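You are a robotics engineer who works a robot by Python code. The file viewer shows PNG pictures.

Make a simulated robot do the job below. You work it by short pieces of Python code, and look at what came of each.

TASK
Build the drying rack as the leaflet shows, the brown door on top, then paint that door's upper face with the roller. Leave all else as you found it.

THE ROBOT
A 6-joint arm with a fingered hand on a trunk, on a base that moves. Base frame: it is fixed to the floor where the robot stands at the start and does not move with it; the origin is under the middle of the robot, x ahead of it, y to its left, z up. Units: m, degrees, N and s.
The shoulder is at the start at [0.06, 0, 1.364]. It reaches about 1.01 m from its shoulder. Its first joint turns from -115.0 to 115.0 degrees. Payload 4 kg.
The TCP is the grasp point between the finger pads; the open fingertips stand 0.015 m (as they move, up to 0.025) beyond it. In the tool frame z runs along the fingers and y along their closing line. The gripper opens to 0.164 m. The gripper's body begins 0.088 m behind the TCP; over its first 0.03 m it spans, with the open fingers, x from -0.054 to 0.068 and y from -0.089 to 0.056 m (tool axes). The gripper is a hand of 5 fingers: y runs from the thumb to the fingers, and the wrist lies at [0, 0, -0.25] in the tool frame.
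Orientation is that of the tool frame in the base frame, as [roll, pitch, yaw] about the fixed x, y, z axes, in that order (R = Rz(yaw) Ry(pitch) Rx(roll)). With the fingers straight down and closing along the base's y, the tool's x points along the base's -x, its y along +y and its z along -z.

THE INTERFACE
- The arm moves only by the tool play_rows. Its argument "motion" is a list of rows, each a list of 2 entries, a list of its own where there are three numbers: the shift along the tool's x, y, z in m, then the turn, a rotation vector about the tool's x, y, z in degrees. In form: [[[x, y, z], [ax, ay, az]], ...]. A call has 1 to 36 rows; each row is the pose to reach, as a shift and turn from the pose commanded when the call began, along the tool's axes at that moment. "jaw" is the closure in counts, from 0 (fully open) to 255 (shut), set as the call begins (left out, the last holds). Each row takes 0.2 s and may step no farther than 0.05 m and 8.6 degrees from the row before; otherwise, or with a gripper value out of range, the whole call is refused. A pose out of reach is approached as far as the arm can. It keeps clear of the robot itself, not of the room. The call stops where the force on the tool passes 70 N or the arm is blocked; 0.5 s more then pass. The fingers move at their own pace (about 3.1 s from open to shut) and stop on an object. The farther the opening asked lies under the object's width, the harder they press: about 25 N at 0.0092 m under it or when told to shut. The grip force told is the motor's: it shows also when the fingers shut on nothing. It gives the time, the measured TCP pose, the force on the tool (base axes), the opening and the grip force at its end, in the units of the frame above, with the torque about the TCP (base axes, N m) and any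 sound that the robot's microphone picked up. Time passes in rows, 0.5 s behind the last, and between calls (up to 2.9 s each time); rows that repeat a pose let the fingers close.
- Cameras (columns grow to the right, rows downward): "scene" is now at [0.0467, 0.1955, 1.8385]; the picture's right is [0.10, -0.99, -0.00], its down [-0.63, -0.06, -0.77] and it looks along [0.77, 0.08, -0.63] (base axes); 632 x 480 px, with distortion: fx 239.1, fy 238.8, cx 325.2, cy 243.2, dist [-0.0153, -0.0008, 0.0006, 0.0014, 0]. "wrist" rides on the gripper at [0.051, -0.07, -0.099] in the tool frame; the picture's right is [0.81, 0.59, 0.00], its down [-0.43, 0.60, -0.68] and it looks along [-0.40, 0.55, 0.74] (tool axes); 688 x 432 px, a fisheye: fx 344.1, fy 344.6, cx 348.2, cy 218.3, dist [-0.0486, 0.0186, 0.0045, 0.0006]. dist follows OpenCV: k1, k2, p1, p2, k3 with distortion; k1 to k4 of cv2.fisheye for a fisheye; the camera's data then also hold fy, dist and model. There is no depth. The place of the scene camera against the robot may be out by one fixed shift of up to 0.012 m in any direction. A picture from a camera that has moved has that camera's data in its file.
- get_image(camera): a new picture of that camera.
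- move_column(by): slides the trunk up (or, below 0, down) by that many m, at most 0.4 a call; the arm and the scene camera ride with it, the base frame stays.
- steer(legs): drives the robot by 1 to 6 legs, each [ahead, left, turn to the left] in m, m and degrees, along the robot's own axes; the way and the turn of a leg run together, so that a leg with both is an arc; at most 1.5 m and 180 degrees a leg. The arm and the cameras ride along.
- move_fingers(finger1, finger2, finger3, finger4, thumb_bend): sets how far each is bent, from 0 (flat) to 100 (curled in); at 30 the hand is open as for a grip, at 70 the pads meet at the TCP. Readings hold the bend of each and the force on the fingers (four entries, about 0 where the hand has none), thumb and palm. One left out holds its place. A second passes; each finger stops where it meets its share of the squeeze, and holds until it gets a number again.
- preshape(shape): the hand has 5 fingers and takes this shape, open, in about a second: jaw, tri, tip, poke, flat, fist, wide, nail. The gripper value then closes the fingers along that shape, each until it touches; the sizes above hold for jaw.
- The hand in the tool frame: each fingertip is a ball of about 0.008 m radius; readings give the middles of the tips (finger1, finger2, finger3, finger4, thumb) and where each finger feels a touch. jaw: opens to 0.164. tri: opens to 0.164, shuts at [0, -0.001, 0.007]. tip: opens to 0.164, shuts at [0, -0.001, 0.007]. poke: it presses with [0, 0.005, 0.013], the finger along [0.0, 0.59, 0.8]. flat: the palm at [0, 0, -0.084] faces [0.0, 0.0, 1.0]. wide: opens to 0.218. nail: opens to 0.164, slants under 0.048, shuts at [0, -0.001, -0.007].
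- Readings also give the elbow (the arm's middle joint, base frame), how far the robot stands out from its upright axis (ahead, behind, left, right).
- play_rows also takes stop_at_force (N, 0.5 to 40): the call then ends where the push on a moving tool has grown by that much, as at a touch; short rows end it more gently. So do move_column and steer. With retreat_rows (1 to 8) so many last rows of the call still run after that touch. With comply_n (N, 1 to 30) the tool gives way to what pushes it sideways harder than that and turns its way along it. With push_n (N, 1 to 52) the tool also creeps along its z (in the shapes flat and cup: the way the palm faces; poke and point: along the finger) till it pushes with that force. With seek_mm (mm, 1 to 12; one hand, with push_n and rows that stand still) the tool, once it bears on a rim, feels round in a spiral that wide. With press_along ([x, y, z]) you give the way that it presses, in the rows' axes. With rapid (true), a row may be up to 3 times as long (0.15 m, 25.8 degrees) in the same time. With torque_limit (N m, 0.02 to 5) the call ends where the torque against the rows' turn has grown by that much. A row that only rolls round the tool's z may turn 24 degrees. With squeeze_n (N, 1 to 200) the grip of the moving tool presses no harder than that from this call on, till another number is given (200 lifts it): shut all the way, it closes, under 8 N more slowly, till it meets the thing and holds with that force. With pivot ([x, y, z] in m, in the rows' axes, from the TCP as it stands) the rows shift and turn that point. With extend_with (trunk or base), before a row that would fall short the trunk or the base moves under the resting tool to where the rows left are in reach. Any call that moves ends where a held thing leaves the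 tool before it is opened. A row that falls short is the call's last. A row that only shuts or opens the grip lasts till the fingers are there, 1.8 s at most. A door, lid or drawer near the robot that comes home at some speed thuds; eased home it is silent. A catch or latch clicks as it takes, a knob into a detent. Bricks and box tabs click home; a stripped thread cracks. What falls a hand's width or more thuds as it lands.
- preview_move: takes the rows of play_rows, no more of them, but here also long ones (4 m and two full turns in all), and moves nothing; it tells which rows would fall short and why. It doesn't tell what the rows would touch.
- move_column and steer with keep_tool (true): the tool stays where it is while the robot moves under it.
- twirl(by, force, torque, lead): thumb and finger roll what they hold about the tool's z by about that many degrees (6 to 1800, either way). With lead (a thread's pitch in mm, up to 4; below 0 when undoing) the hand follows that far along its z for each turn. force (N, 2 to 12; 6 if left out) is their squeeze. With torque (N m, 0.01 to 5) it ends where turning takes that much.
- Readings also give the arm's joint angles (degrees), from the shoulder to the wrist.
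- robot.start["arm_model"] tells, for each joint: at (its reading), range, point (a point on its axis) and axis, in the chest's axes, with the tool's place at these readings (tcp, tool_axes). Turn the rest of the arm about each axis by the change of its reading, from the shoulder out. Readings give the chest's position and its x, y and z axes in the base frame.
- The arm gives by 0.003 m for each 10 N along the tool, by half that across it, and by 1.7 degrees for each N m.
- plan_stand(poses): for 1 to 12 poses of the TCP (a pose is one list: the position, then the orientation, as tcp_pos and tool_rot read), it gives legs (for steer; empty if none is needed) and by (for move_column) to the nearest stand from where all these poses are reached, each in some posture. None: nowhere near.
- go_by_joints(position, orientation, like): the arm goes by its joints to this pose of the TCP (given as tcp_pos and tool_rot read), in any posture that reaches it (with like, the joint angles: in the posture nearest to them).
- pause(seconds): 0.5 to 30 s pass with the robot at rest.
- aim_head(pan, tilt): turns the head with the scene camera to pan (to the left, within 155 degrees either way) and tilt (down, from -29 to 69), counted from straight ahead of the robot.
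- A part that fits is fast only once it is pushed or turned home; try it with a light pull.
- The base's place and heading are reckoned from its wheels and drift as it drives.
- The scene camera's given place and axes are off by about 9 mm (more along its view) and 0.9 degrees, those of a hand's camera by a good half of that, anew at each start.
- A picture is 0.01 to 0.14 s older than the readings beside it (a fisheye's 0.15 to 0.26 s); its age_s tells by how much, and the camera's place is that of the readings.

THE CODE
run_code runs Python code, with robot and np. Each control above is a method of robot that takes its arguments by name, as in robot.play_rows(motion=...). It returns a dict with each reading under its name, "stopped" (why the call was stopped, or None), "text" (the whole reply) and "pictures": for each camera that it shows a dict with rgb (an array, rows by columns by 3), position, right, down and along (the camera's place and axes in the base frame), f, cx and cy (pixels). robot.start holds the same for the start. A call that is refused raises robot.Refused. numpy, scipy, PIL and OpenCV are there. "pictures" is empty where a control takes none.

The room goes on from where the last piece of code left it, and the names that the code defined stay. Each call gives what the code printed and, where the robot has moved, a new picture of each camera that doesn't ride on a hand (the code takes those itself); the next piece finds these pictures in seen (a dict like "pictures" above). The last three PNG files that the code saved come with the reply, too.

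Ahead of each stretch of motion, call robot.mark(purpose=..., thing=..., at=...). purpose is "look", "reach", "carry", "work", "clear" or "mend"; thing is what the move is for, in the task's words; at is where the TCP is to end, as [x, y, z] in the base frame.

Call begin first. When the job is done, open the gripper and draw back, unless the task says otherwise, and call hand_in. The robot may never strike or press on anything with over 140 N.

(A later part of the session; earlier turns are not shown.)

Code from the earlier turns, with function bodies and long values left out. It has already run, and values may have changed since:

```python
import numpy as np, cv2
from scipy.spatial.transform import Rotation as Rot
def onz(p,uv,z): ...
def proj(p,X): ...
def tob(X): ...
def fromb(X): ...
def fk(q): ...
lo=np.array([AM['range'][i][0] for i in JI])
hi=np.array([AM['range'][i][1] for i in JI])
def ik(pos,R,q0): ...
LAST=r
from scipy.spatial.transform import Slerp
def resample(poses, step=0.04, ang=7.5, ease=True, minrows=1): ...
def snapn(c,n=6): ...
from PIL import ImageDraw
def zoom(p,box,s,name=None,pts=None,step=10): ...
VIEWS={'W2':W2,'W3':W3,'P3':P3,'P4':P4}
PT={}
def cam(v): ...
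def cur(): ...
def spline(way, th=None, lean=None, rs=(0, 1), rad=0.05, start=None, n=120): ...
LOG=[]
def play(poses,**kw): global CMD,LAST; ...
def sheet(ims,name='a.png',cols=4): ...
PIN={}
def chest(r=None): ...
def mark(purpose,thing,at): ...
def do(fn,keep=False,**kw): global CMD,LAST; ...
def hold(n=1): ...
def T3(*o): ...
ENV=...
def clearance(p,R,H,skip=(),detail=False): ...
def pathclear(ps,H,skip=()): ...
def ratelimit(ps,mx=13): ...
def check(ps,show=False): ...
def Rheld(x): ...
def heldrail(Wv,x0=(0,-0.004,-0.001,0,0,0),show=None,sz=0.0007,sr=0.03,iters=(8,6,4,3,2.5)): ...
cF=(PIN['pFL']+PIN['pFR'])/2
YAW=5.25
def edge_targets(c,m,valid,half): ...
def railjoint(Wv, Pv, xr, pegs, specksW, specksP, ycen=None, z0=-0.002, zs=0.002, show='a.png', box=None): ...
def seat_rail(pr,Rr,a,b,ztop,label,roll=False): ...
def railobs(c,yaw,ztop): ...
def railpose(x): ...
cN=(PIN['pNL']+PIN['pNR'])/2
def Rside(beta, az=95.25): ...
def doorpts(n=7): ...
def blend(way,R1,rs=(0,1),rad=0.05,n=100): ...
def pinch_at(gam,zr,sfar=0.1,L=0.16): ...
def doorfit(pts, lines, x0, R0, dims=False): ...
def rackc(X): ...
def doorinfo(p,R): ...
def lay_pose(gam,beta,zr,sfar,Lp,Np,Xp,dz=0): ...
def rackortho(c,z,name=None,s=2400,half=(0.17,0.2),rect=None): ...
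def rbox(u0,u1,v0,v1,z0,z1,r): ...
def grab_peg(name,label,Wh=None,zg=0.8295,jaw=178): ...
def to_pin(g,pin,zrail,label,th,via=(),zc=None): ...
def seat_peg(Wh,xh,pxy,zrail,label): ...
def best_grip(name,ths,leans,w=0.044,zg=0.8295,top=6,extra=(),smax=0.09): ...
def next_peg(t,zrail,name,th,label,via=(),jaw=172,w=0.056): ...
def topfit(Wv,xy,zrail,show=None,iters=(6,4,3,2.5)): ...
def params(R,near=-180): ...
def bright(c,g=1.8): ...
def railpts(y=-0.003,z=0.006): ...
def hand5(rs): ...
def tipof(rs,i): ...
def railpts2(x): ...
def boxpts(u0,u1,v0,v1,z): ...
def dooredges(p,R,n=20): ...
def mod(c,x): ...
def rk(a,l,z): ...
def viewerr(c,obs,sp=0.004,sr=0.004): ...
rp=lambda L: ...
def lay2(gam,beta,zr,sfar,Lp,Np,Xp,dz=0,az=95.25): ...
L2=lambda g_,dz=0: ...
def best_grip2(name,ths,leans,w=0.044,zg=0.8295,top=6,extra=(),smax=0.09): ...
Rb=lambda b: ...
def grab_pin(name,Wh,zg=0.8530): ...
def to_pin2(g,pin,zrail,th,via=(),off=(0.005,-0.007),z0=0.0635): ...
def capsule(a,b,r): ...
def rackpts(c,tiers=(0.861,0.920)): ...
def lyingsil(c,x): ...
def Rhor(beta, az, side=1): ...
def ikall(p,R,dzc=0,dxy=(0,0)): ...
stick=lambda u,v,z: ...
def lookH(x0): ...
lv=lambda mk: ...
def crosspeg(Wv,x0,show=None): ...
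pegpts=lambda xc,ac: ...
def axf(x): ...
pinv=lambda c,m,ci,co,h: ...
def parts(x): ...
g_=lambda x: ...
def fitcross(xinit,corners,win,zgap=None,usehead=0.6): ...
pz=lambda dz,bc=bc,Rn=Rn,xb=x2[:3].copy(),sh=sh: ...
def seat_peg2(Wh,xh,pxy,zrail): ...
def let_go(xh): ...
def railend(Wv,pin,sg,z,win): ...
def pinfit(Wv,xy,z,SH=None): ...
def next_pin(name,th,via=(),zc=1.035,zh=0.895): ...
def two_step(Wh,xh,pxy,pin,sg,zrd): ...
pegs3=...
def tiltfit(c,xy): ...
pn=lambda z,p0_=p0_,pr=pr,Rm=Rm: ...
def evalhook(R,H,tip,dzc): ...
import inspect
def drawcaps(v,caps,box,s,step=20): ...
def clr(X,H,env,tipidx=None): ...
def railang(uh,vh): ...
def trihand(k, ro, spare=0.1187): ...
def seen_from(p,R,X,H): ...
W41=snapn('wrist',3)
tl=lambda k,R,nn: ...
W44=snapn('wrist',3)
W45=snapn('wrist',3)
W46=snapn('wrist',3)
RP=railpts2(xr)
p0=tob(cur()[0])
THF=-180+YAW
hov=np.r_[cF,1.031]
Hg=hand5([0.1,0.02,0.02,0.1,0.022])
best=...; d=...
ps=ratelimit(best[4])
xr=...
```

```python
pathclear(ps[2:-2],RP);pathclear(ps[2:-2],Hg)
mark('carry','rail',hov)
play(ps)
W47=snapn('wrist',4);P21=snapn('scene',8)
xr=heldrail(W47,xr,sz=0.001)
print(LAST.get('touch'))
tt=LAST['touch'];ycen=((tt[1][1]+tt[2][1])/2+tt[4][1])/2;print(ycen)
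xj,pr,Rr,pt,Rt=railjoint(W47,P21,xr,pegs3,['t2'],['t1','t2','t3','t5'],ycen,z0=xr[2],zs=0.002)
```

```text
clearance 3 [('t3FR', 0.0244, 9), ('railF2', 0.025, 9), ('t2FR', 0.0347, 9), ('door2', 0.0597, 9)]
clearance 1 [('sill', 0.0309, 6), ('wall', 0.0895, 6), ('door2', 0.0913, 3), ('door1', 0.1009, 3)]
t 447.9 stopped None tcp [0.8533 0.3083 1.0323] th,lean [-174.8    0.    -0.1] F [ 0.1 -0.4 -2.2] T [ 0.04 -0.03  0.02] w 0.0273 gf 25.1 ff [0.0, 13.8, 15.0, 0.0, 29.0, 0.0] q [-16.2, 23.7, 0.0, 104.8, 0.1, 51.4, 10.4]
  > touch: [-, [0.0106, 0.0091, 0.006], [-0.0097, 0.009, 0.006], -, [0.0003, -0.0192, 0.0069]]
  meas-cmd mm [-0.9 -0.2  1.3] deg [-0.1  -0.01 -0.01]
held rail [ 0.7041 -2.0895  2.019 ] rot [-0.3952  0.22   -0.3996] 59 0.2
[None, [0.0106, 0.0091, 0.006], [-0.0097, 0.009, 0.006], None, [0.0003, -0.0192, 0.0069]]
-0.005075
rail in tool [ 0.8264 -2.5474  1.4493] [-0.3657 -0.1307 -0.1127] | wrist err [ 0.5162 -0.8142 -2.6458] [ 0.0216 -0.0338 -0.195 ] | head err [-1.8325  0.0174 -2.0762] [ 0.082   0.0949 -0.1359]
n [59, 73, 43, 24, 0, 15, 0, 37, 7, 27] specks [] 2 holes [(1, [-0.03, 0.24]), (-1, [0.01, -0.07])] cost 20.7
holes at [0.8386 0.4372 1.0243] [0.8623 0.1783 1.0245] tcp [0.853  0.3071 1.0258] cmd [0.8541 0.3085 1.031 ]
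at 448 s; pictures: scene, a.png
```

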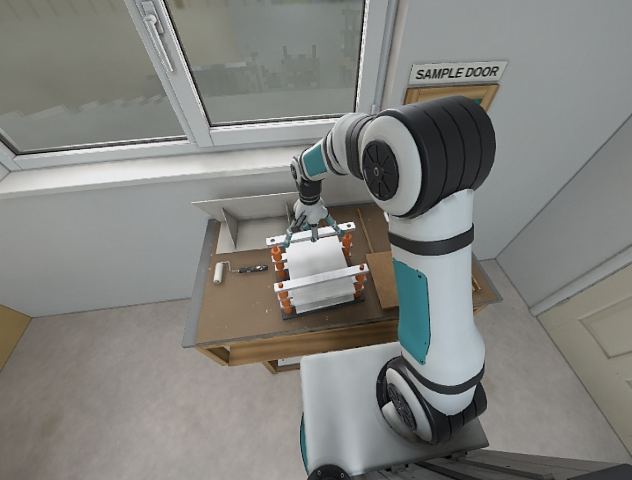

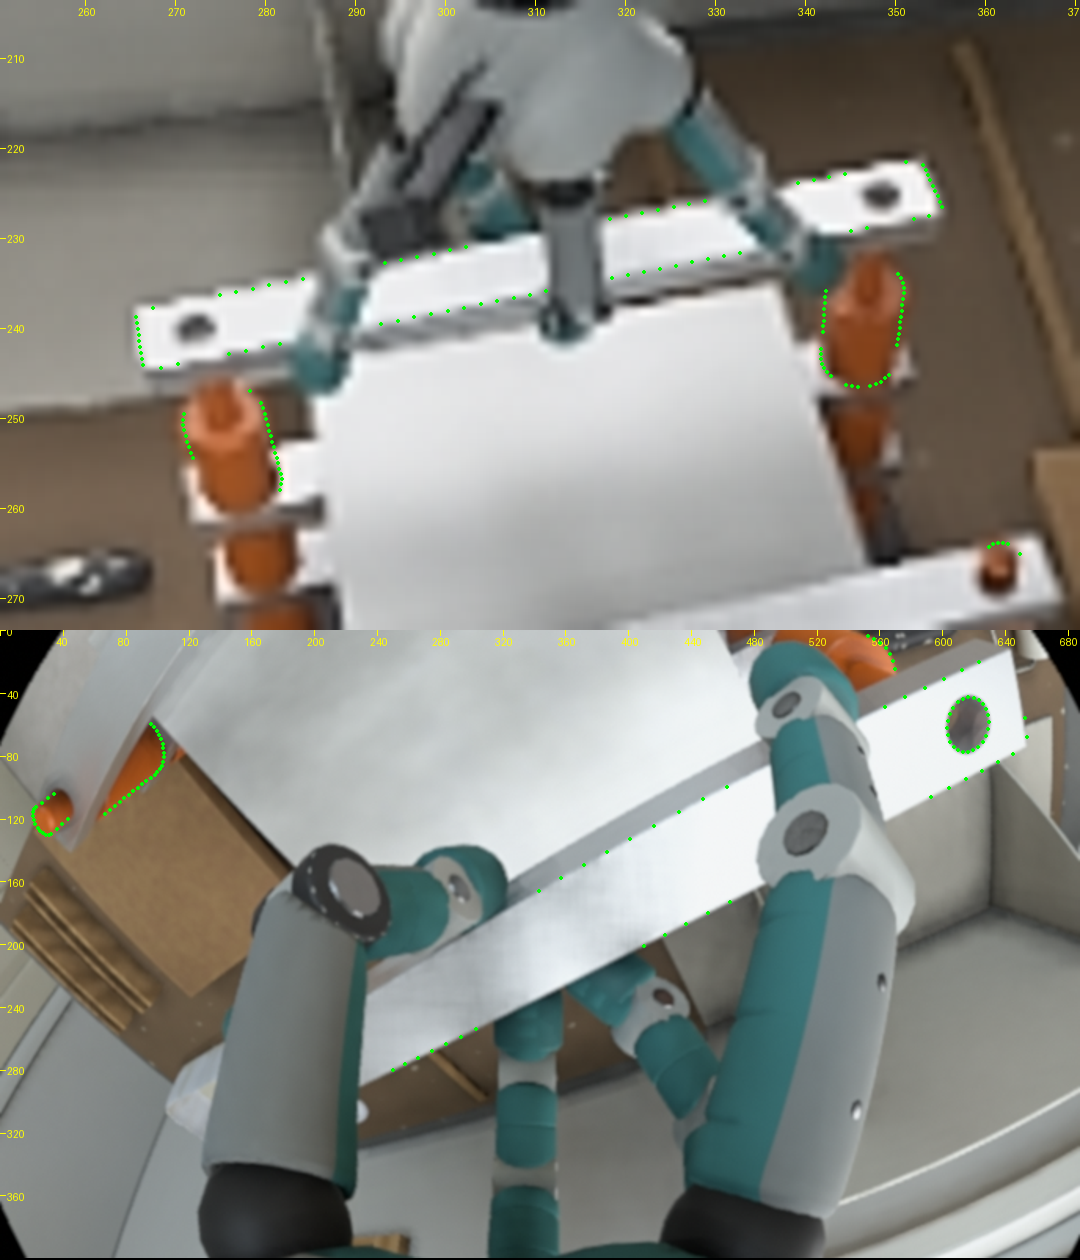

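```python
xr2=xr.copy();xr2[1]=-0.0045;xr2[2]=-0.001
xj2,pr2,Rr2,pt2,Rt2=railjoint(W47,P21,xr2,pegs3,['t2'],['t1','t2','t3','t5'],ycen,z0=-0.0012,zs=0.0005,show=None)
print(LAST['fingertips'])
print(LOG[-12:])
```

```text
rail in tool [ 0.5185 -3.7812 -0.3877] [ 0.3973 -0.6988  0.292 ] | wrist err [ 0.7653 -0.3759 -2.7487] [-0.0333  0.0068 -0.2111] | head err [-2.3013 -0.1677 -1.1437] [ 0.07    0.0863 -0.1201]
n [58, 73, 43, 21, 0, 15, 0, 36, 7, 26] specks [] 2 holes [(1, [-0.04, 0.29]), (-1, [0.16, -0.12])] cost 21.4
holes at [0.8385 0.4372 1.0246] [0.8603 0.1781 1.0276] tcp [0.8532 0.3074 1.0257] cmd [0.8541 0.3085 1.031 ]
[[0.0893, -0.0288, 0.0054], [0.0097, 0.0136, 0.005], [-0.0099, 0.0138, 0.0061], [-0.0954, -0.0306, 0.003], [0.0, -0.0231, 0.0057]]
[(array([1.1549, 0.0124, 0.8418]), array([1.2058, 0.041 , 1.1742]), array([ 0.0766, -0.1511,  0.2073])), (array([1.0733, 0.0991, 0.8298]), array([ 0.8757, -0.0712, -0.479 ]), array([-0.0642, -0.2931,  0.2076])), (array([1.074 , 0.0945, 0.85  ]), array([-0.0305,  0.0651, -2.4534]), array([-0.001 ,  0.0717,  0.2847])), (array([1.0864, 0.0069, 0.835 ]), array([0.1863, 1.6009, 0.6   ]), array([-0.0953, -0.0334,  0.4084])), (array([1.0848, 0.0029, 0.799 ]), array([-0.6092,  1.1636,  7.5   ]), array([-0.0953, -0.0334,  0.4084])), (array([1.0841, 0.0014, 0.8065]), array([ 0.7962,  0.8668, -1.3813]), array([-0.0953, -0.0334,  0.4084])), (array([1.0878, 0.0331, 0.8198]), array([-0.9286,  0.5948, -0.819 ]), array([-0.3116, -0.0256,  0.1062])), (array([1.    , 0.219 , 0.8215]), array([ 0.1537,  0.9215, -1.1813]), array([ 0.1346, -0.035 ,  0.1135])), (array([0.9997, 0.2213, 0.8133]), array([-0.6983,  1.3183,  2.1048]), array([ 0.0717,  0.2744, -0.0017])), (array([1.0613, 0.1146, 0.8095]), array([ 0.402 , -0.2042, -0.7   ]), array([-0.1445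, -0.0468, -0.0601])), (array([1.0613, 0.1146, 0.8095]), array([ 0.3654, -0.1111, -1.1   ]), array([-0.1445, -0.0468, -0.0601])), (array([0.8541, 0.3085, 1.031 ]), array([-0.8881, -0.1582,  1.3   ]), array([-0.0996, -0.0091, -0.007 ]))]
at 448 s; pictures: none, as the robot has not moved
```

```python
prm=(pr+pr2)/2;Rrm=Slerp([0,1],Rot.from_matrix([Rr,Rr2]))(0.5).as_matrix()
pn,Rn=seat_rail(prm,Rrm,PIN['pFL']+[.001,.0004],PIN['pFR']+[.001,-.0008],0.980,'rail')
print(LAST.get('touch'))
P22=snapn('scene',6);W48=snapn('wrist',3)
sheet([zoom(P22,(250,215,380,305),8),zoom(W48,(0,0,688,400),1.5,None,None,40)],'a.png',1)
```

```text
turn [0.3444 0.0316 0.2305] shift [5.2334 0.616  0.0026] seat tcp [0.8594 0.3091 0.9857]
rows 11 ik err 0.0 q min [-16.  24.   0. 103.   0.  46.  10.] max [-16.  29.   0. 104.   1.  52.  10.] max step 1.0
t 450.7 stopped None tcp [0.8583 0.3089 0.9852] th,lean [-174.3   -0.1    0.5] F [-0.2 -1.2  1.6] T [ 0.02  0.06 -0.04] w 0.0273 gf 25.7 ff [0.0, 15.1, 14.4, 0.0, 29.9, 0.1] q [-15.9, 28.7, 0.0, 104.9, 0.7, 46.2, 9.3]
  > touch: [-, [0.0116, 0.0083, 0.0053], [-0.0105, 0.0091, 0.0063], -, [0.001, -0.0193, 0.0053]]
  meas-cmd mm [-1.1 -0.2  2. ] deg [0.15 0.02 0.26]
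[None, [0.0116, 0.0083, 0.0053], [-0.0105, 0.0091, 0.0063], None, [0.001, -0.0193, 0.0053]]
at 451 s; pictures: scene, a.png
```

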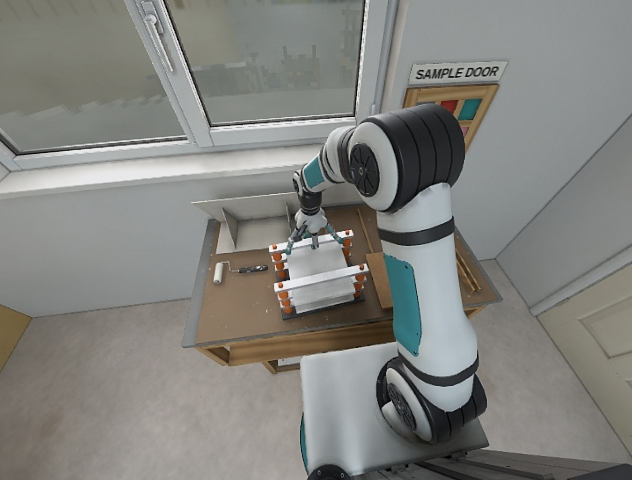

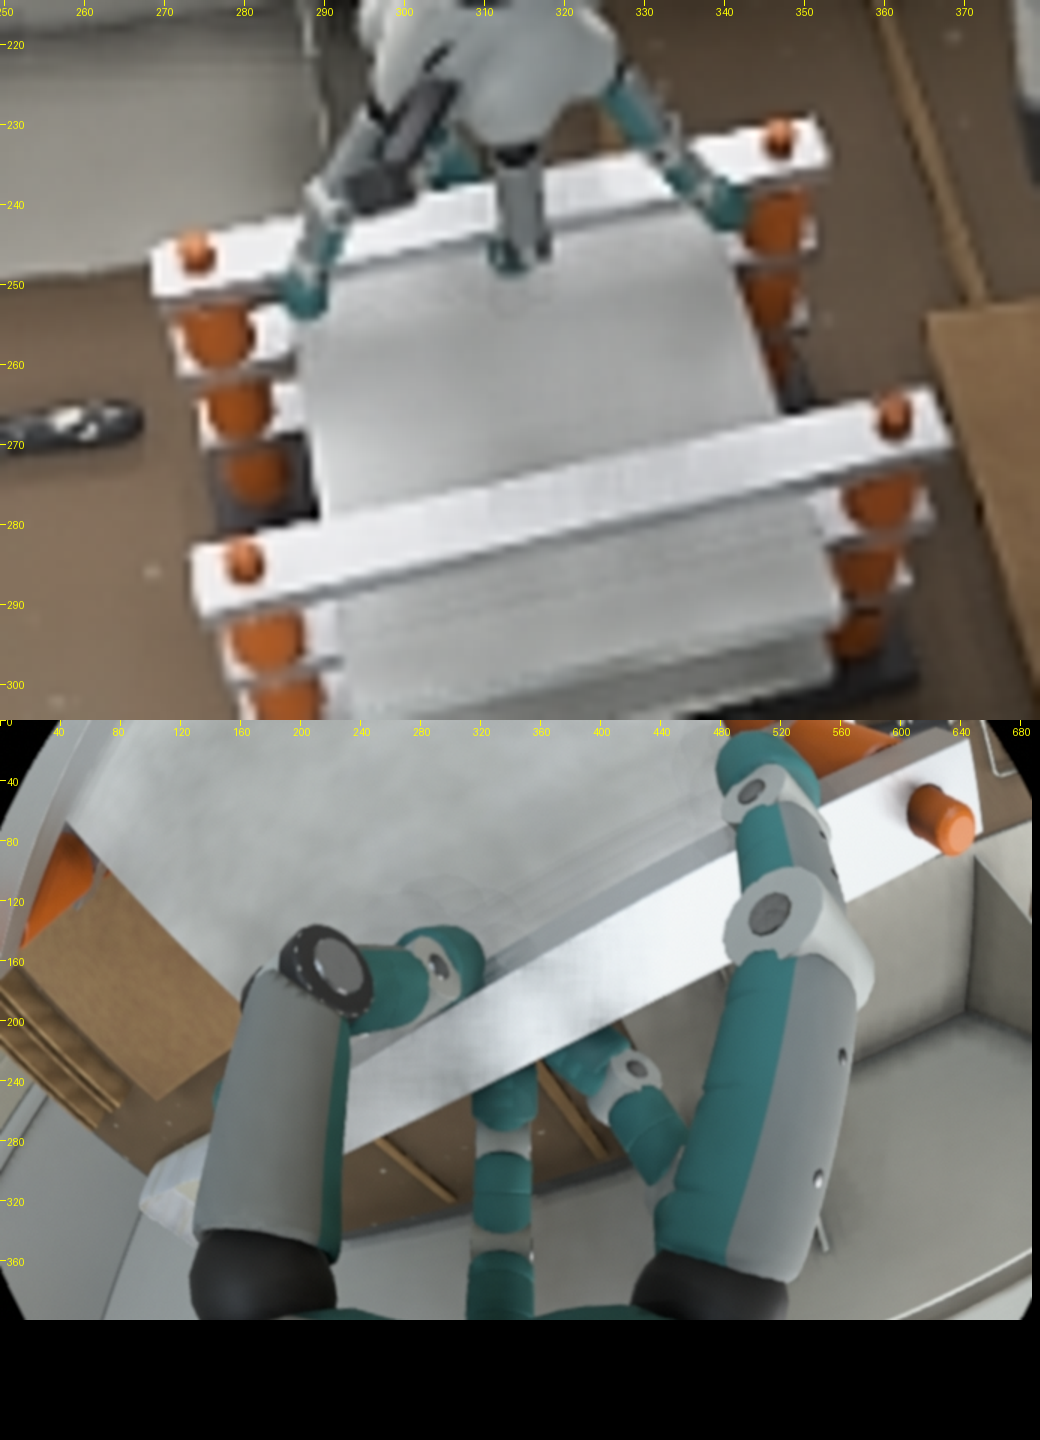

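```python
c0,C0=chest()
def ik_side(p,R,dz,dxy=(0,0),q0=None):
    seeds=[q0] if q0 is not None else [np.array([40,40,0,90,j5,60,j7],float) for j5 in (-70,70) for j7 in (-90,90)]
    best=None
    global lo,hi
    l0,h0=lo.copy(),hi.copy();hi=hi.copy();hi[4]=130
    try:
        for s in seeds:
            q,e=ik(C0.T@(p-c0-fromb([dxy[0],dxy[1],dz])),C0.T@R,s)
            if e<0.5 and (best is None or abs(q[5])<abs(best[5])): best=q
    finally: lo,hi=l0,h0
    return None if best is None else np.delete(best,2).round(0).astype(int).tolist()
print(lo,hi)
for az in (90,80,70):
    for be in (33,40):
        print('az',az,'beta',be,[ (dz,(ik_side(fromb([0.758,-0.088,0.812]),Rside(be,az),dz) or [0]*6)[4]) for dz in (-0.1,0,0.1,0.2)])
for dv in (-0.1,-0.2,-0.3):
    print('base dv',dv,'pick',[ (dz,(ik_side(fromb([0.758,-0.088,0.812]),Rside(35,90),dz,(0,dv)) or [0]*6)[4]) for dz in (0,0.1,0.2)],'lay',[ (dz,(ik_side(fromb([0.785,0.235,0.99]),Rside(22,95),dz,(0,dv)) or [0]*6)[4]) for dz in (0,0.1,0.2)])
for az in (95,85,75): print('lay az',az,[ (dz,(ik_side(fromb([0.785,0.235,0.99]),Rside(22,az),dz) or [0]*6)[4]) for dz in (0,0.1,0.2,0.26)])
```

```text
[-112.  -18.    2. -164.  -81. -172.] [112. 155. 147. 164.  81. 172.]
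az 90 beta 33 [(-0.1, 89), (0, 86), (0.1, 85), (0.2, 0)]
az 90 beta 40 [(-0.1, 82), (0, 78), (0.1, 76), (0.2, 79)]
az 80 beta 33 [(-0.1, 84), (0, 80), (0.1, 79), (0.2, 83)]
az 80 beta 40 [(-0.1, -77), (0, -73), (0.1, -70), (0.2, -72)]
az 70 beta 33 [(-0.1, -78), (0, -74), (0.1, -73), (0.2, -75)]
az 70 beta 40 [(-0.1, -72), (0, -67), (0.1, -65), (0.2, -66)]
base dv -0.1 pick [(0, 73), (0.1, 71), (0.2, 72)] lay [(0, 75), (0.1, 72), (0.2, 71)]
base dv -0.2 pick [(0, 65), (0.1, 63), (0.2, 63)] lay [(0, 70), (0.1, 69), (0.2, 68)]
base dv -0.3 pick [(0, 60), (0.1, 58), (0.2, 58)] lay [(0, 65), (0.1, 66), (0.2, 66)]
lay az 95 [(0, 81), (0.1, 77), (0.2, 74), (0.26, 74)]
lay az 85 [(0, 76), (0.1, 73), (0.2, 71), (0.26, 70)]
lay az 75 [(0, 72), (0.1, -69), (0.2, 69), (0.26, 68)]
at 451 s; pictures: none, as the robot has not moved
```

```python
def enh(v,g=0.55):
    d=dict(v);f=v['f32'] if 'f32' in v else v['rgb'].astype(np.float32);d['rgb']=np.clip(255*(f/255)**g*1.15,0,255).astype(np.uint8);return d
zoom(enh(W45),(360,310,640,432),5,'a.png',step=20)
zoom(enh(W44),(500,230,688,432),6,'b.png',step=20)
zoom(enh(W41),(300,320,600,432),4.6,'c.png',step=20)
```

```text
at 451 s; pictures: a.png, b.png, c.png
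```

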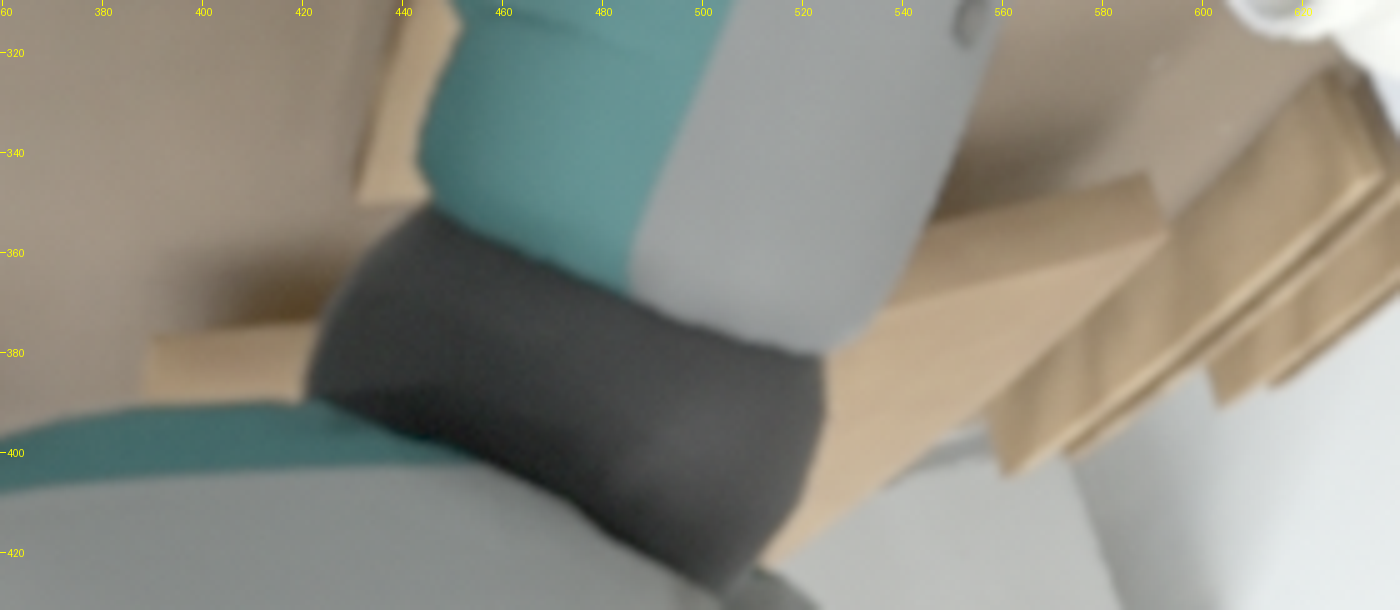

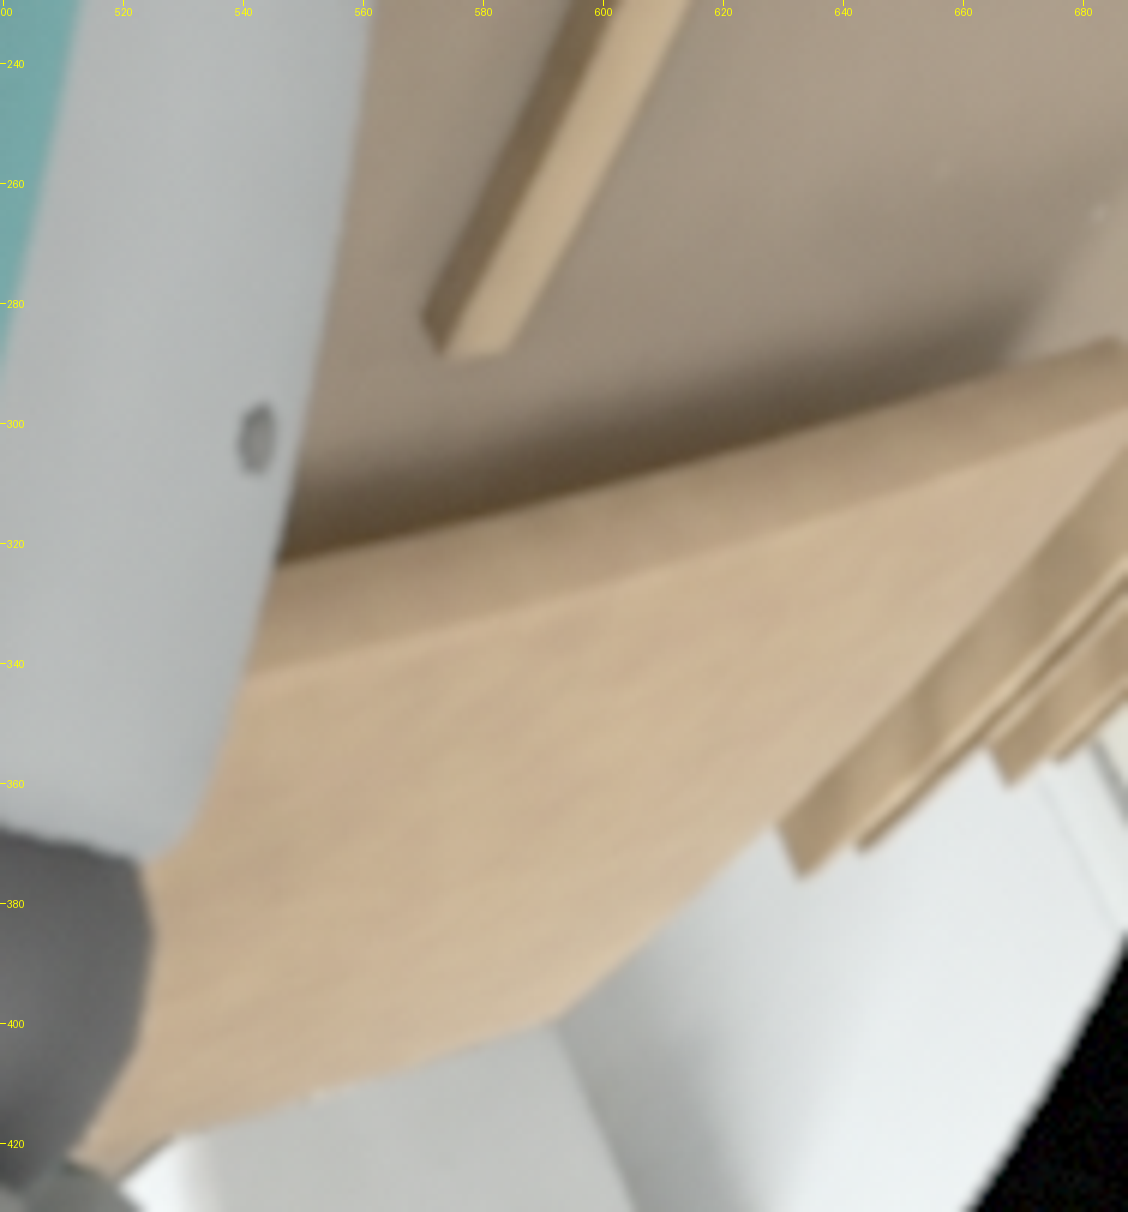

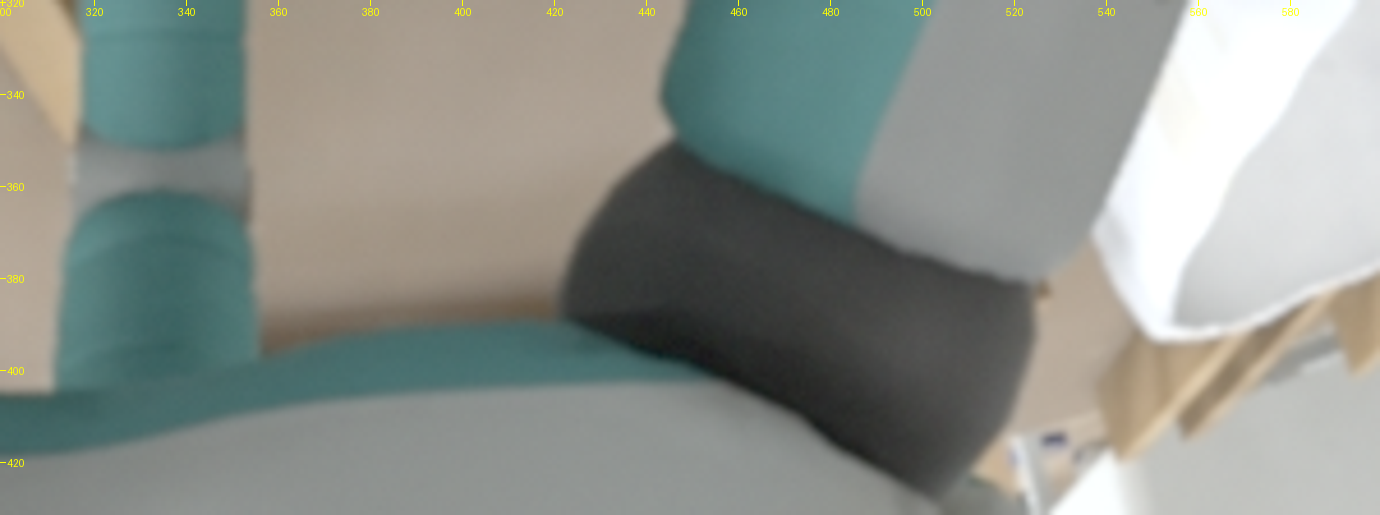

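```python
print({k:tob(v).round(4).tolist() for k,v in PT.items()})
allv={k:v for k,v in globals().items() if isinstance(v,dict) and 'rgb' in v and k[0] in 'WP' and k[1:].isdigit()}
allv.update({k:v for k,v in VIEWS.items()})
CB=np.array([[0.878,-0.111,0.818],[0.878,0.0905,0.818],[0.638,0.0905,0.818],[0.638,-0.111,0.818]])
for k,v in allv.items():
    if k[0]!='W':continue
    c=cam(v) if k not in VIEWS else cam(k)
    uv=proj(c,fromb(CB));ok=(np.hypot(uv[:,0]-348,uv[:,1]-218)<350)&(uv[:,1]>0)&(uv[:,1]<432)&(uv[:,0]>0)&(uv[:,0]<688)
    if ok.sum()>=1: print(k,tob(c['position']).round(2),[(i,uv[i].round(0).tolist()) for i in range(4) if ok[i]])
```

```text
{'s1': [0.7846, 0.1628, 0.8032], 's2': [0.7957, 0.2052, 0.8033], 's3': [0.7508, 0.2929, 0.8033], 's4': [0.8115, 0.2814, 0.8031], 's5': [0.7616, 0.3601, 0.8031], 's6': [0.8516, 0.3861, 0.8034], 's7': [0.8108, 0.4166, 0.8031], 's8': [0.7714, 0.4519, 0.8031], 's9': [0.6841, 0.2598, 0.8033], 't1': [0.7961, 0.128, 0.7856], 't2': [0.6514, 0.2871, 0.7856], 't3': [0.7376, 0.5523, 0.7856], 't4': [0.7451, 0.5409, 0.7856], 't5': [0.9284, 0.7407, 0.7855], 'pNR': [0.7181, 0.1658, 0.8131], 'pFR': [0.8679, 0.1803, 0.8124], 'pFL': [0.8423, 0.4367, 0.8151], 'h1L': [0.9688, 0.2677, 0.8062], 'dFL': [0.8798, 0.0897, 0.8179], 'dNL': [0.6403, 0.0917, 0.8177], 'gB': [0.8042, 0.5113, 0.859], 'gC': [0.6588, 0.6549, 0.8567], 'gD': [0.8042, 0.6963, 0.8587], 'gE': [1.0701, 0.2621, 0.8569], 'rh': [0.8938, 0.5344, 0.8031], 'h1R': [0.966, 0.0091, 0.8068]}
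W0 [ 0.47 -0.17  1.07] [(0, [39.0, 171.0]), (1, [121.0, 276.0]), (2, [256.0, 257.0]), (3, [170.0, 102.0])]
W1 [ 0.61 -0.03  1.07] [(0, [82.0, 117.0]), (1, [216.0, 238.0]), (2, [408.0, 118.0])]
W2 [ 0.61 -0.03  1.07] [(0, [82.0, 117.0]), (1, [215.0, 237.0]), (2, [407.0, 118.0])]
W3 [1.12 0.34 1.29] [(1, [596.0, 68.0]), (2, [643.0, 176.0])]
W4 [0.69 0.46 1.1 ] [(0, [154.0, 306.0]), (1, [215.0, 272.0]), (2, [85.0, 163.0]), (3, [52.0, 228.0])]
W5 [0.75 0.33 1.01] [(0, [142.0, 315.0]), (1, [226.0, 268.0]), (2, [37.0, 99.0]), (3, [5.0, 207.0])]
W8 [0.8  0.24 0.99] [(0, [131.0, 292.0]), (1, [245.0, 213.0])]
W9 [0.79 0.24 0.95] [(0, [119.0, 328.0]), (1, [232.0, 264.0])]
W10 [0.97 0.14 0.99] [(0, [24.0, 140.0])]
W11 [1.01 0.06 0.99] [(0, [51.0, 112.0])]
W12 [0.78 0.51 0.95] [(0, [130.0, 385.0]), (1, [162.0, 366.0])]
W14 [0.9  0.2  1.02] [(0, [80.0, 199.0]), (1, [193.0, 54.0])]
W15 [0.9  0.2  0.91] [(0, [26.0, 291.0]), (1, [89.0, 148.0])]
W16 [0.78 0.36 1.01] [(0, [87.0, 292.0]), (1, [156.0, 248.0])]
W20 [0.63 0.35 1.01] [(0, [172.0, 346.0]), (1, [264.0, 323.0]), (2, [94.0, 185.0]), (3, [43.0, 254.0])]
W21 [ 0.81 -0.12  1.14] [(3, [202.0, 70.0])]
W22 [ 0.82 -0.13  1.12] [(3, [188.0, 74.0])]
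W23 [0.84 0.3  1.16] [(1, [566.0, 347.0]), (2, [373.0, 394.0])]
W25 [0.89 0.03 1.03] [(0, [275.0, 147.0]), (3, [35.0, 95.0])]
W26 [0.93 0.2  0.99] [(0, [18.0, 187.0]), (1, [99.0, 3.0])]
W27 [ 0.78 -0.08  0.91] [(0, [313.0, 64.0])]
W28 [ 0.8  -0.1   0.88] [(0, [351.0, 61.0])]
W29 [ 0.82 -0.22  1.14] [(3, [142.0, 13.0])]
W30 [ 0.6  -0.18  1.  ] [(0, [584.0, 235.0])]
W32 [0.65 0.21 1.13] [(0, [254.0, 262.0]), (1, [372.0, 201.0]), (2, [232.0, 39.0]), (3, [126.0, 152.0])]
W33 [0.71 0.12 1.09] [(0, [309.0, 182.0]), (1, [477.0, 112.0]), (3, [163.0, 28.0])]
W34 [1.   0.28 0.96] [(0, [171.0, 300.0]), (1, [141.0, 186.0]), (3, [38.0, 238.0])]
W35 [0.73 0.75 1.  ] [(0, [79.0, 361.0]), (1, [102.0, 350.0])]
W36 [ 0.84 -0.42  0.97] [(0, [490.0, 309.0]), (1, [518.0, 358.0]), (2, [656.0, 291.0]), (3, [687.0, 208.0])]
W37 [1.11 0.02 1.03] [(0, [433.0, 420.0]), (1, [220.0, 376.0])]
W40 [ 1.17 -0.02  0.94] [(0, [525.0, 355.0]), (1, [311.0, 393.0]), (3, [495.0, 423.0])]
W41 [ 1.17 -0.02  0.92] [(0, [528.0, 379.0]), (1, [304.0, 417.0])]
W42 [ 1.17 -0.02  0.91] [(0, [528.0, 383.0]), (1, [303.0, 420.0])]
W43 [1.08 0.21 0.93] [(1, [533.0, 333.0]), (2, [468.0, 427.0]), (3, [592.0, 393.0])]
W44 [1.08 0.21 0.92] [(1, [538.0, 340.0]), (2, [469.0, 431.0]), (3, [594.0, 397.0])]
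W45 [1.15 0.1  0.91] [(0, [595.0, 352.0]), (1, [388.0, 389.0]), (3, [516.0, 420.0])]
W46 [1.15 0.1  0.91] [(0, [595.0, 353.0]), (1, [388.0, 390.0]), (3, [516.0, 421.0])]
W47 [0.78 0.36 1.13] [(0, [122.0, 234.0]), (1, [198.0, 179.0]), (2, [75.0, 34.0]), (3, [21.0, 129.0])]
W48 [0.78 0.36 1.09] [(0, [105.0, 254.0]), (1, [180.0, 200.0])]
at 451 s; pictures: none, as the robot has not moved
```

```python
def getc(k): return cam(k) if k in VIEWS else cam(allv[k])
ims=[]
for k,i in (('W27',0),('W28',0),('W30',0),('W36',0),('W36',1),('W25',0),('W33',0),('W33',1),('W47',0),('W47',2),('W45',0),('W37',1)):
    c=getc(k);uv=proj(c,fromb(CB[i]))[0].astype(int);h=28
    pts=proj(c,fromb([CB[i],CB[i]-[0,0,0.015],CB[i]-[0,0,0.032]]))
    im=zoom(enh(allv[k],0.7),(uv[0]-h,uv[1]-h,uv[0]+h,uv[1]+h),7,None,pts);ImageDraw.Draw(im).text((200,370),k+' c%d'%i,fill=(255,0,0));ims.append(im)
sheet(ims,'a.png',4)
zoom(enh(allv['W36'],0.7),(380,150,688,400),4.4,'b.png',step=20)
```

```text
at 451 s; pictures: a.png, b.png
```

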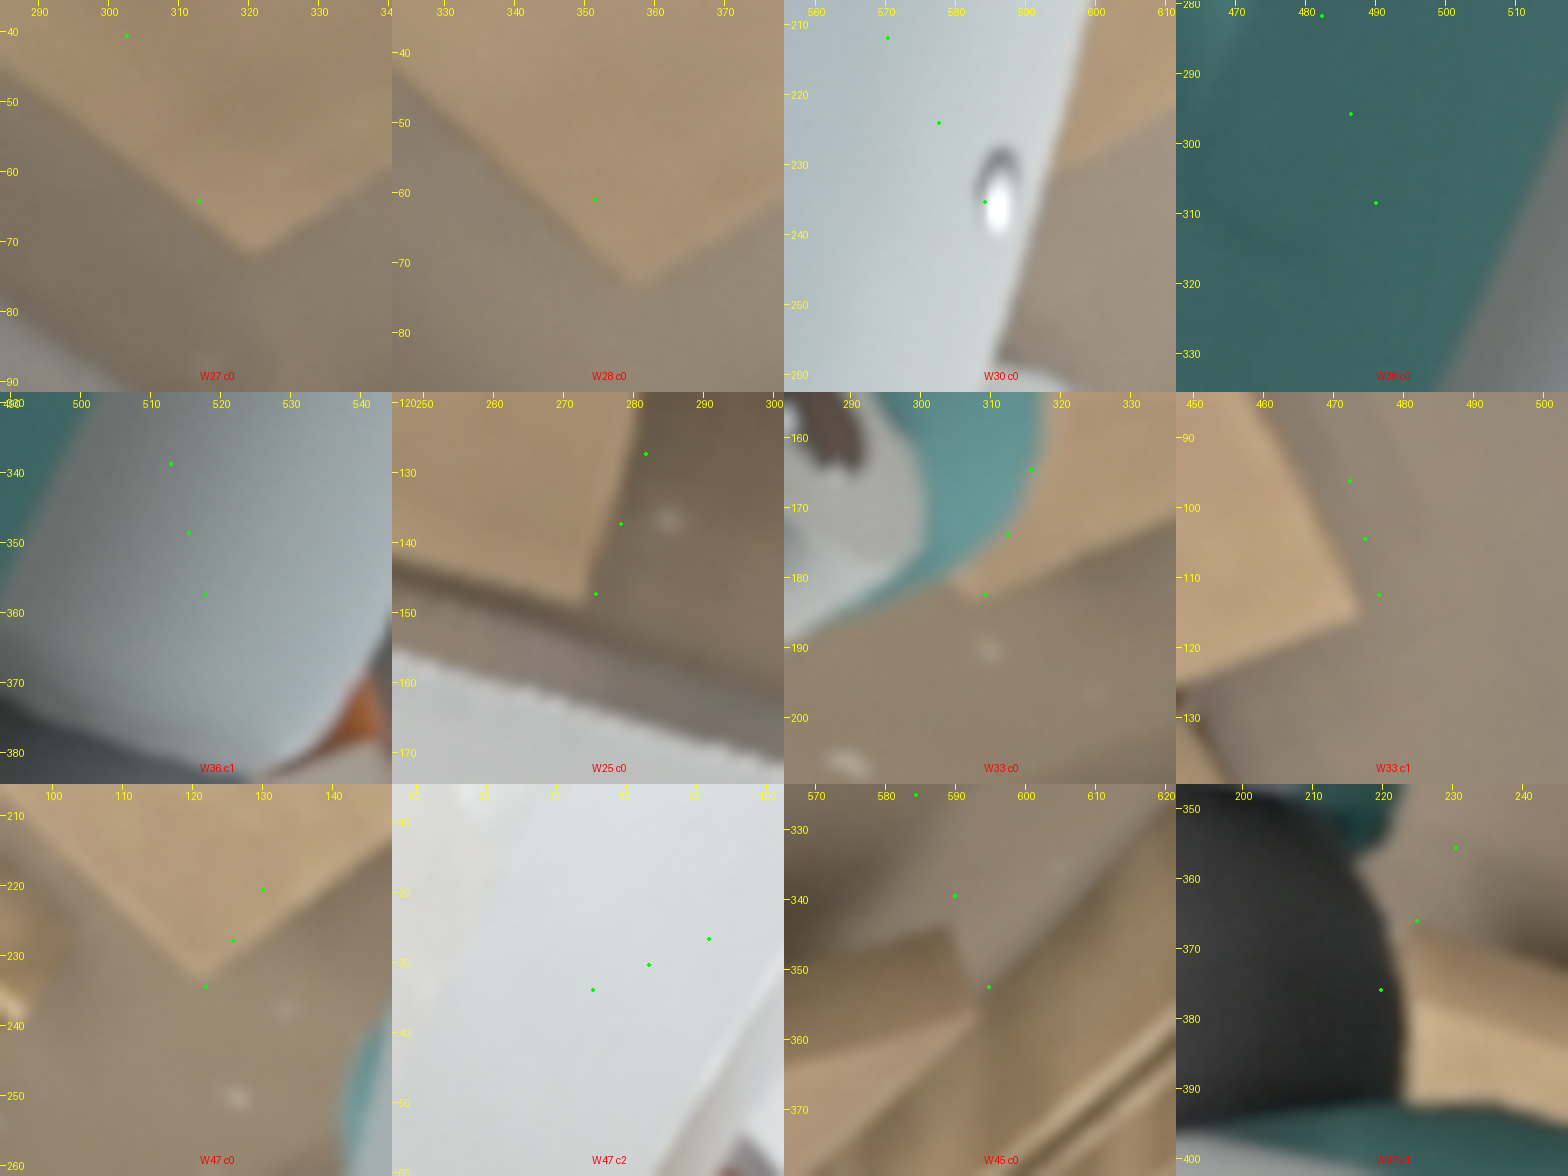

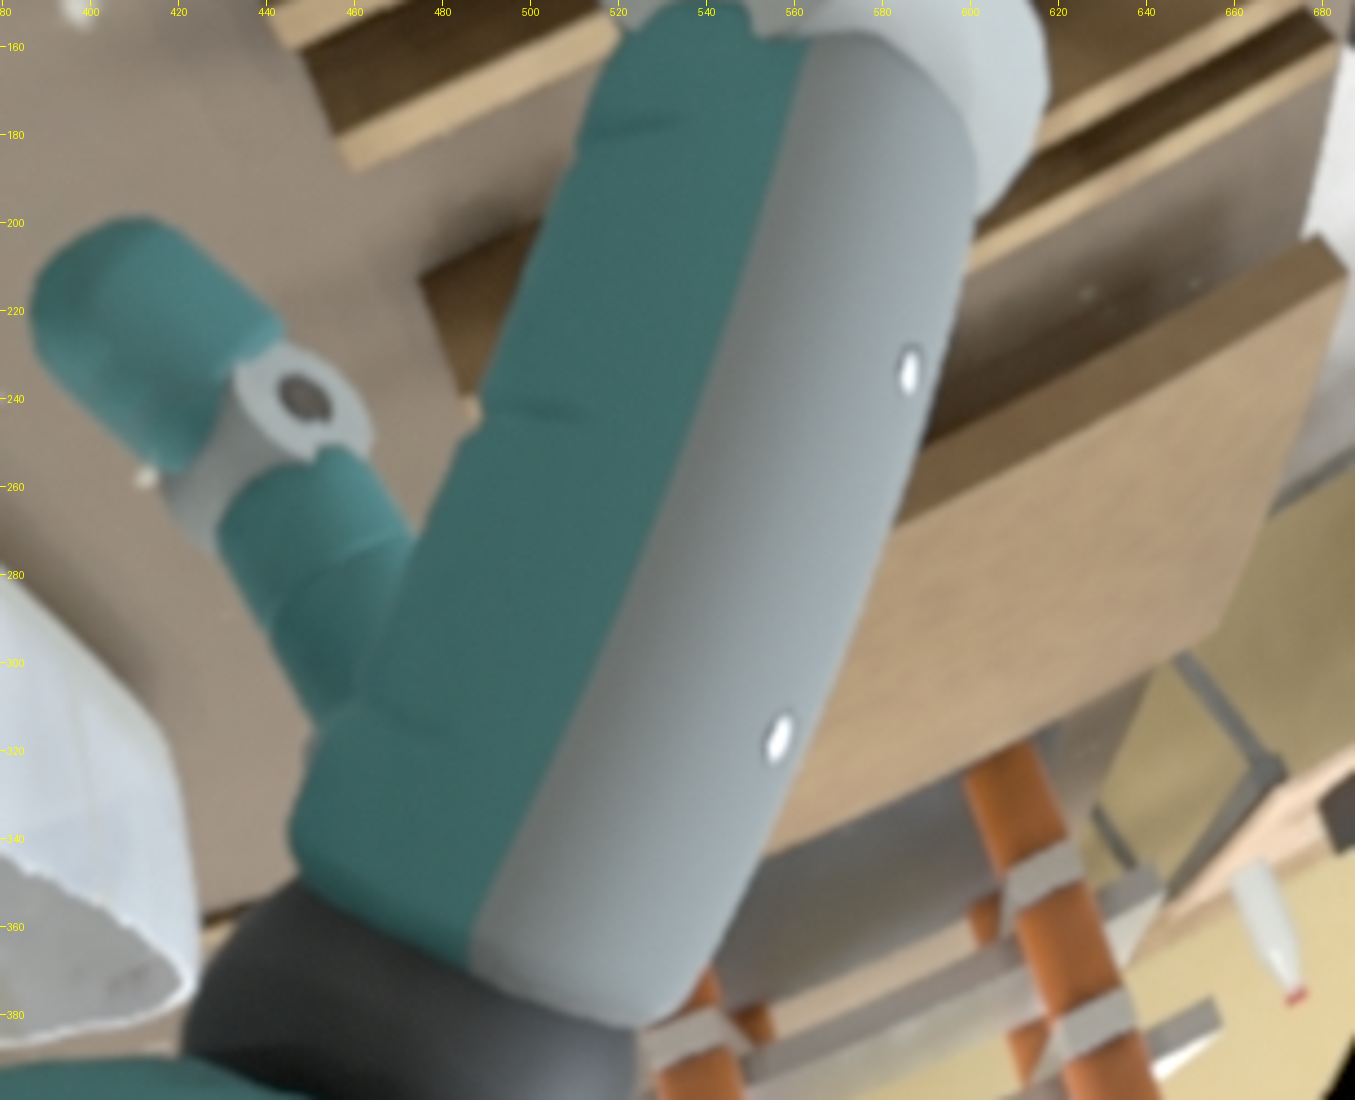

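```python
def envbox(k,u=0.758):
    f=ENV[k];vv=np.arange(-0.45,0.6,0.0005);d=f(np.c_[np.full(len(vv),u),vv,np.full(len(vv),0.80)]);i=np.where(d<=0)[0]
    zz=np.arange(0.78,1.0,0.0005);dz=f(np.c_[np.full(len(zz),u),np.full(len(zz),vv[i].mean()),zz]);return vv[i[0]].round(4),vv[i[-1]].round(4),zz[np.where(dz<=0)[0][-1]].round(4)
for k in ('slat1','slat2','slat3','slat4','plate'): print(k,envbox(k))
print('plate front',envbox('plate',0.70))
print('c0',T3((allv['W27'],(320.7,72.3)),(allv['W28'],(357.5,73.5)),(allv['W25'],(273,148.8)),(allv['W33'],(308,183.5)),(W47,(121.5,234)),(W45,(593.5,356.3))))
print('c3',T3((allv['W36'],(685.5,210.7)),(W44,(591.7,399.5))))
print('slat1 front-left top',tob(onz(cam(W45),[(561,405)],0.821)),tob(onz(cam(W44),[(633,376)],0.821)),T3((W45,(561,405)),(W44,(633,376))))
def tri_open(w,spare=0.1187):
    r=w/2+0.008;return hand5([spare,r,r,spare,r])
H=tri_open(0.06);tipi=[np.where(H[:,4]==j)[0][-1] for j in (1,2)];TIPF=H[tipi,:3].mean(0);print(TIPF)
for tv in (-0.123,-0.117,-0.111,-0.105,-0.10,-0.095,-0.09,-0.08):
    o=[]
    for be in (28,31,34,37,40,45,50,55,60):
        R=Rside(be,90);p=fromb([0.758,tv,0.7948])-R@TIPF;X=tob(H[:,:3]@R.T+p)
        o.append('%d:%.1f/%.1f'%(be,1000*min((ENV[k](X)-H[:,3]).min() for k in ('slat1','slat2','slat3','slat4')),1000*(X[:,2]-H[:,3]-0.786).min()))
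    print(tv,' '.join(o))
for dv in (-0.07,-0.09,-0.11):
  for dz in (0,0.06):
    print(dv,dz,[ik_side(fromb([0.758,-0.09,0.7948])-Rside(be,90)@TIPF,Rside(be,90),dz,(-0.005,dv)) for be in (32,55)],ik_side(fromb([0.785,0.225,0.99]),Rside(22,95),dz,(-0.005,dv)))
```

```text
slat1 (np.float64(-0.19), np.float64(-0.1815), np.float64(0.818))
slat2 (np.float64(-0.215), np.float64(-0.2065), np.float64(0.818))
slat3 (np.float64(-0.2805), np.float64(-0.273), np.float64(0.818))
slat4 (np.float64(-0.305), np.float64(-0.297), np.float64(0.818))
plate (np.float64(0.144), np.float64(0.455), np.float64(0.802))
plate front (np.float64(0.139), np.float64(0.4495), np.float64(0.802))
c0 (array([ 0.8772, -0.1097,  0.8218]), [(-3.1, -4.2), (1.5, -6.6), (0.0, -0.5), (0.8, 0.4), (-0.6, 1.6), (1.1, 0.2)])
c3 (array([ 0.6374, -0.1059,  0.8188]), [(1.1, 0.9), (-0.0, -1.0)])
slat1 front-left top [[ 0.6854 -0.1676  0.821 ]] [[ 0.6854 -0.1565  0.821 ]] (array([ 0.6537, -0.1856,  0.8139]), [(-0.1, -0.5), (0.2, 0.5)])
[0.     0.0307 0.006 ]
-0.123 28:-14.1/-0.0 31:-15.1/-0.0 34:-12.2/-0.0 37:-11.3/-0.0 40:-10.2/-0.0 45:-6.4/-0.0 50:-2.3/-0.0 55:0.6/-0.0 60:4.5/-0.0
-0.117 28:-13.7/-0.0 31:-12.7/-0.0 34:-11.3/-0.0 37:-7.9/-0.0 40:-4.4/-0.0 45:-1.3/-0.0 50:3.2/-0.0 55:6.3/-0.0 60:10.0/-0.0
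-0.111 28:-11.8/-0.0 31:-8.1/-0.0 34:-5.5/-0.0 37:-3.3/-0.0 40:-0.4/-0.0 45:4.5/-0.0 50:8.4/-0.0 55:12.2/-0.0 60:15.6/-0.0
-0.105 28:-7.7/-0.0 31:-5.0/-0.0 34:-1.4/-0.0 37:2.3/-0.0 40:4.8/-0.0 45:9.8/-0.0 50:14.0/-0.0 55:18.2/-0.0 60:21.4/-0.0
-0.1 28:-4.2/-0.0 31:-0.6/-0.0 34:2.5/-0.0 37:5.9/-0.0 40:9.5/-0.0 45:14.2/-0.0 50:18.8/-0.0 55:23.0/-0.0 60:26.3/-0.0
-0.095 28:-1.1/-0.0 31:3.0/-0.0 34:6.9/-0.0 37:10.0/-0.0 40:13.5/-0.0 45:18.7/-0.0 50:23.6/-0.0 55:27.7/-0.0 60:31.2/-0.0
-0.09 28:3.1/-0.0 31:6.7/-0.0 34:10.6/-0.0 37:14.5/-0.0 40:17.7/-0.0 45:23.3/-0.0 50:28.3/-0.0 55:32.4/-0.0 60:36.1/-0.0
-0.08 28:8.9/-0.0 31:14.3/-0.0 34:18.8/-0.0 37:22.6/-0.0 40:26.6/-0.0 45:32.3/-0.0 50:37.5/-0.0 55:42.1/-0.0 60:46.0/-0.0
-0.07 0 [[43, 68, 84, 39, 79, 20], [36, 54, 101, 35, 53, 25]] [12, 42, 113, 65, 77, 24]
-0.07 0.06 [[43, 76, 78, 39, 77, 19], [36, 62, 96, 37, 50, 22]] [12, 50, 110, 66, 75, 19]
-0.09 0 [[41, 66, 88, 41, 77, 20], [35, 53, 103, 37, 52, 25]] [10, 41, 114, 67, 76, 24]
-0.09 0.06 [[41, 75, 81, 41, 75, 18], [35, 62, 99, 39, 49, 22]] [10, 50, 111, 68, 74, 19]
-0.11 0 [[40, 65, 91, 42, 75, 19], [33, 52, 106, 39, 50, 24]] [7, 41, 115, 69, 75, 24]
-0.11 0.06 [[40, 74, 84, 43, 74, 17], [33, 61, 101, 41, 47, 21]] [7, 50, 111, 71, 73, 19]
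at 451 s; pictures: none, as the robot has not moved
```

```python
c0,C0=chest();print(tob(C0[:,0]),tob(c0))
p0=tob(cur()[0])
mark('clear','rail',p0+[0,0,0.07])
play(hold(1),jaw=160)
assert max(LAST['finger forces'])<1
play(resample(spline([p0+[0,0,0.035],p0+[-0.025,-0.03,0.075]],rad=0.02),step=0.03))
ENV['railF3']=railobs(cF,YAW,0.979)
P23=snapn('scene',6)
mark('reach','brown door',tob(cur()[0])+[0,-0.10,0])
dxy=C0.T@fromb([-0.004,-0.10,0]);print(dxy)
do(robot.steer,legs=[[float(dxy[0]),float(dxy[1]),0.0]])
print(tob(chest()[0]),tob(chest()[1][:,0]))
P24=snapn('scene',8);W49=snapn('wrist',3)
zoom(P24,(190,190,480,340),4.6,'a.png',proj(cam(P24),np.array([PT[k] for k in ('t1','t2','t3','t4','t5','rh')]+[fromb(np.r_[PIN[k],0.993]) for k in PIN]+list(fromb(CB)))),20)
```

```text
[ 1.     -0.007  -0.0013] [0.2937 0.1671 1.1953]
t 452.4 stopped None tcp [0.8586 0.3078 0.9822] th,lean [-174.2   -0.     0.4] F [0.4 0.7 0.6] T [ 0.    0.   -0.01] w 0.0615 gf 0.1 ff [0.1, 0.0, 0.0, 0.0, 0.0, 0.0] q [-16.0, 28.8, 0.0, 105.0, 0.7, 45.9, 9.3]
  > mean force: [-0.19, -0.17, 1.11]
  meas-cmd mm [-0.7 -1.3 -1. ] deg [0.05 0.01 0.36]
t 453.9 stopped None tcp [0.8338 0.278  1.0568] th,lean [-174.2   -0.     0.4] F [ 0.3  0.2 -0.6] T [ 0.02 -0.01  0.  ] w 0.0615 gf 0.1 ff [0.0, 0.0, 0.0, 0.1, 0.0, 0.0] q [-13.3, 17.8, 0.0, 109.1, 0.6, 53.0, 6.7]
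  meas-cmd mm [-0.6 -1.1 -1.4] deg [0.05 0.01 0.36]
[-0.0033 -0.1    -0.0001]
t 455.5 stopped None tcp [0.829  0.1759 1.0569] th,lean [-174.2   -0.1    0.5] F [-0.4 -0.1  0.1] T [ 0.03 -0.02  0.03] w 0.0615 gf 0.0 ff [0.0, 0.0, 0.0, 0.1, 0.0, 0.0] q [-13.3, 17.7, 0.0, 109.1, 0.6, 53.0, 6.8]
[0.2906 0.0657 1.1957] [ 1.     -0.0066 -0.0013]
at 456 s; pictures: scene, a.png
```

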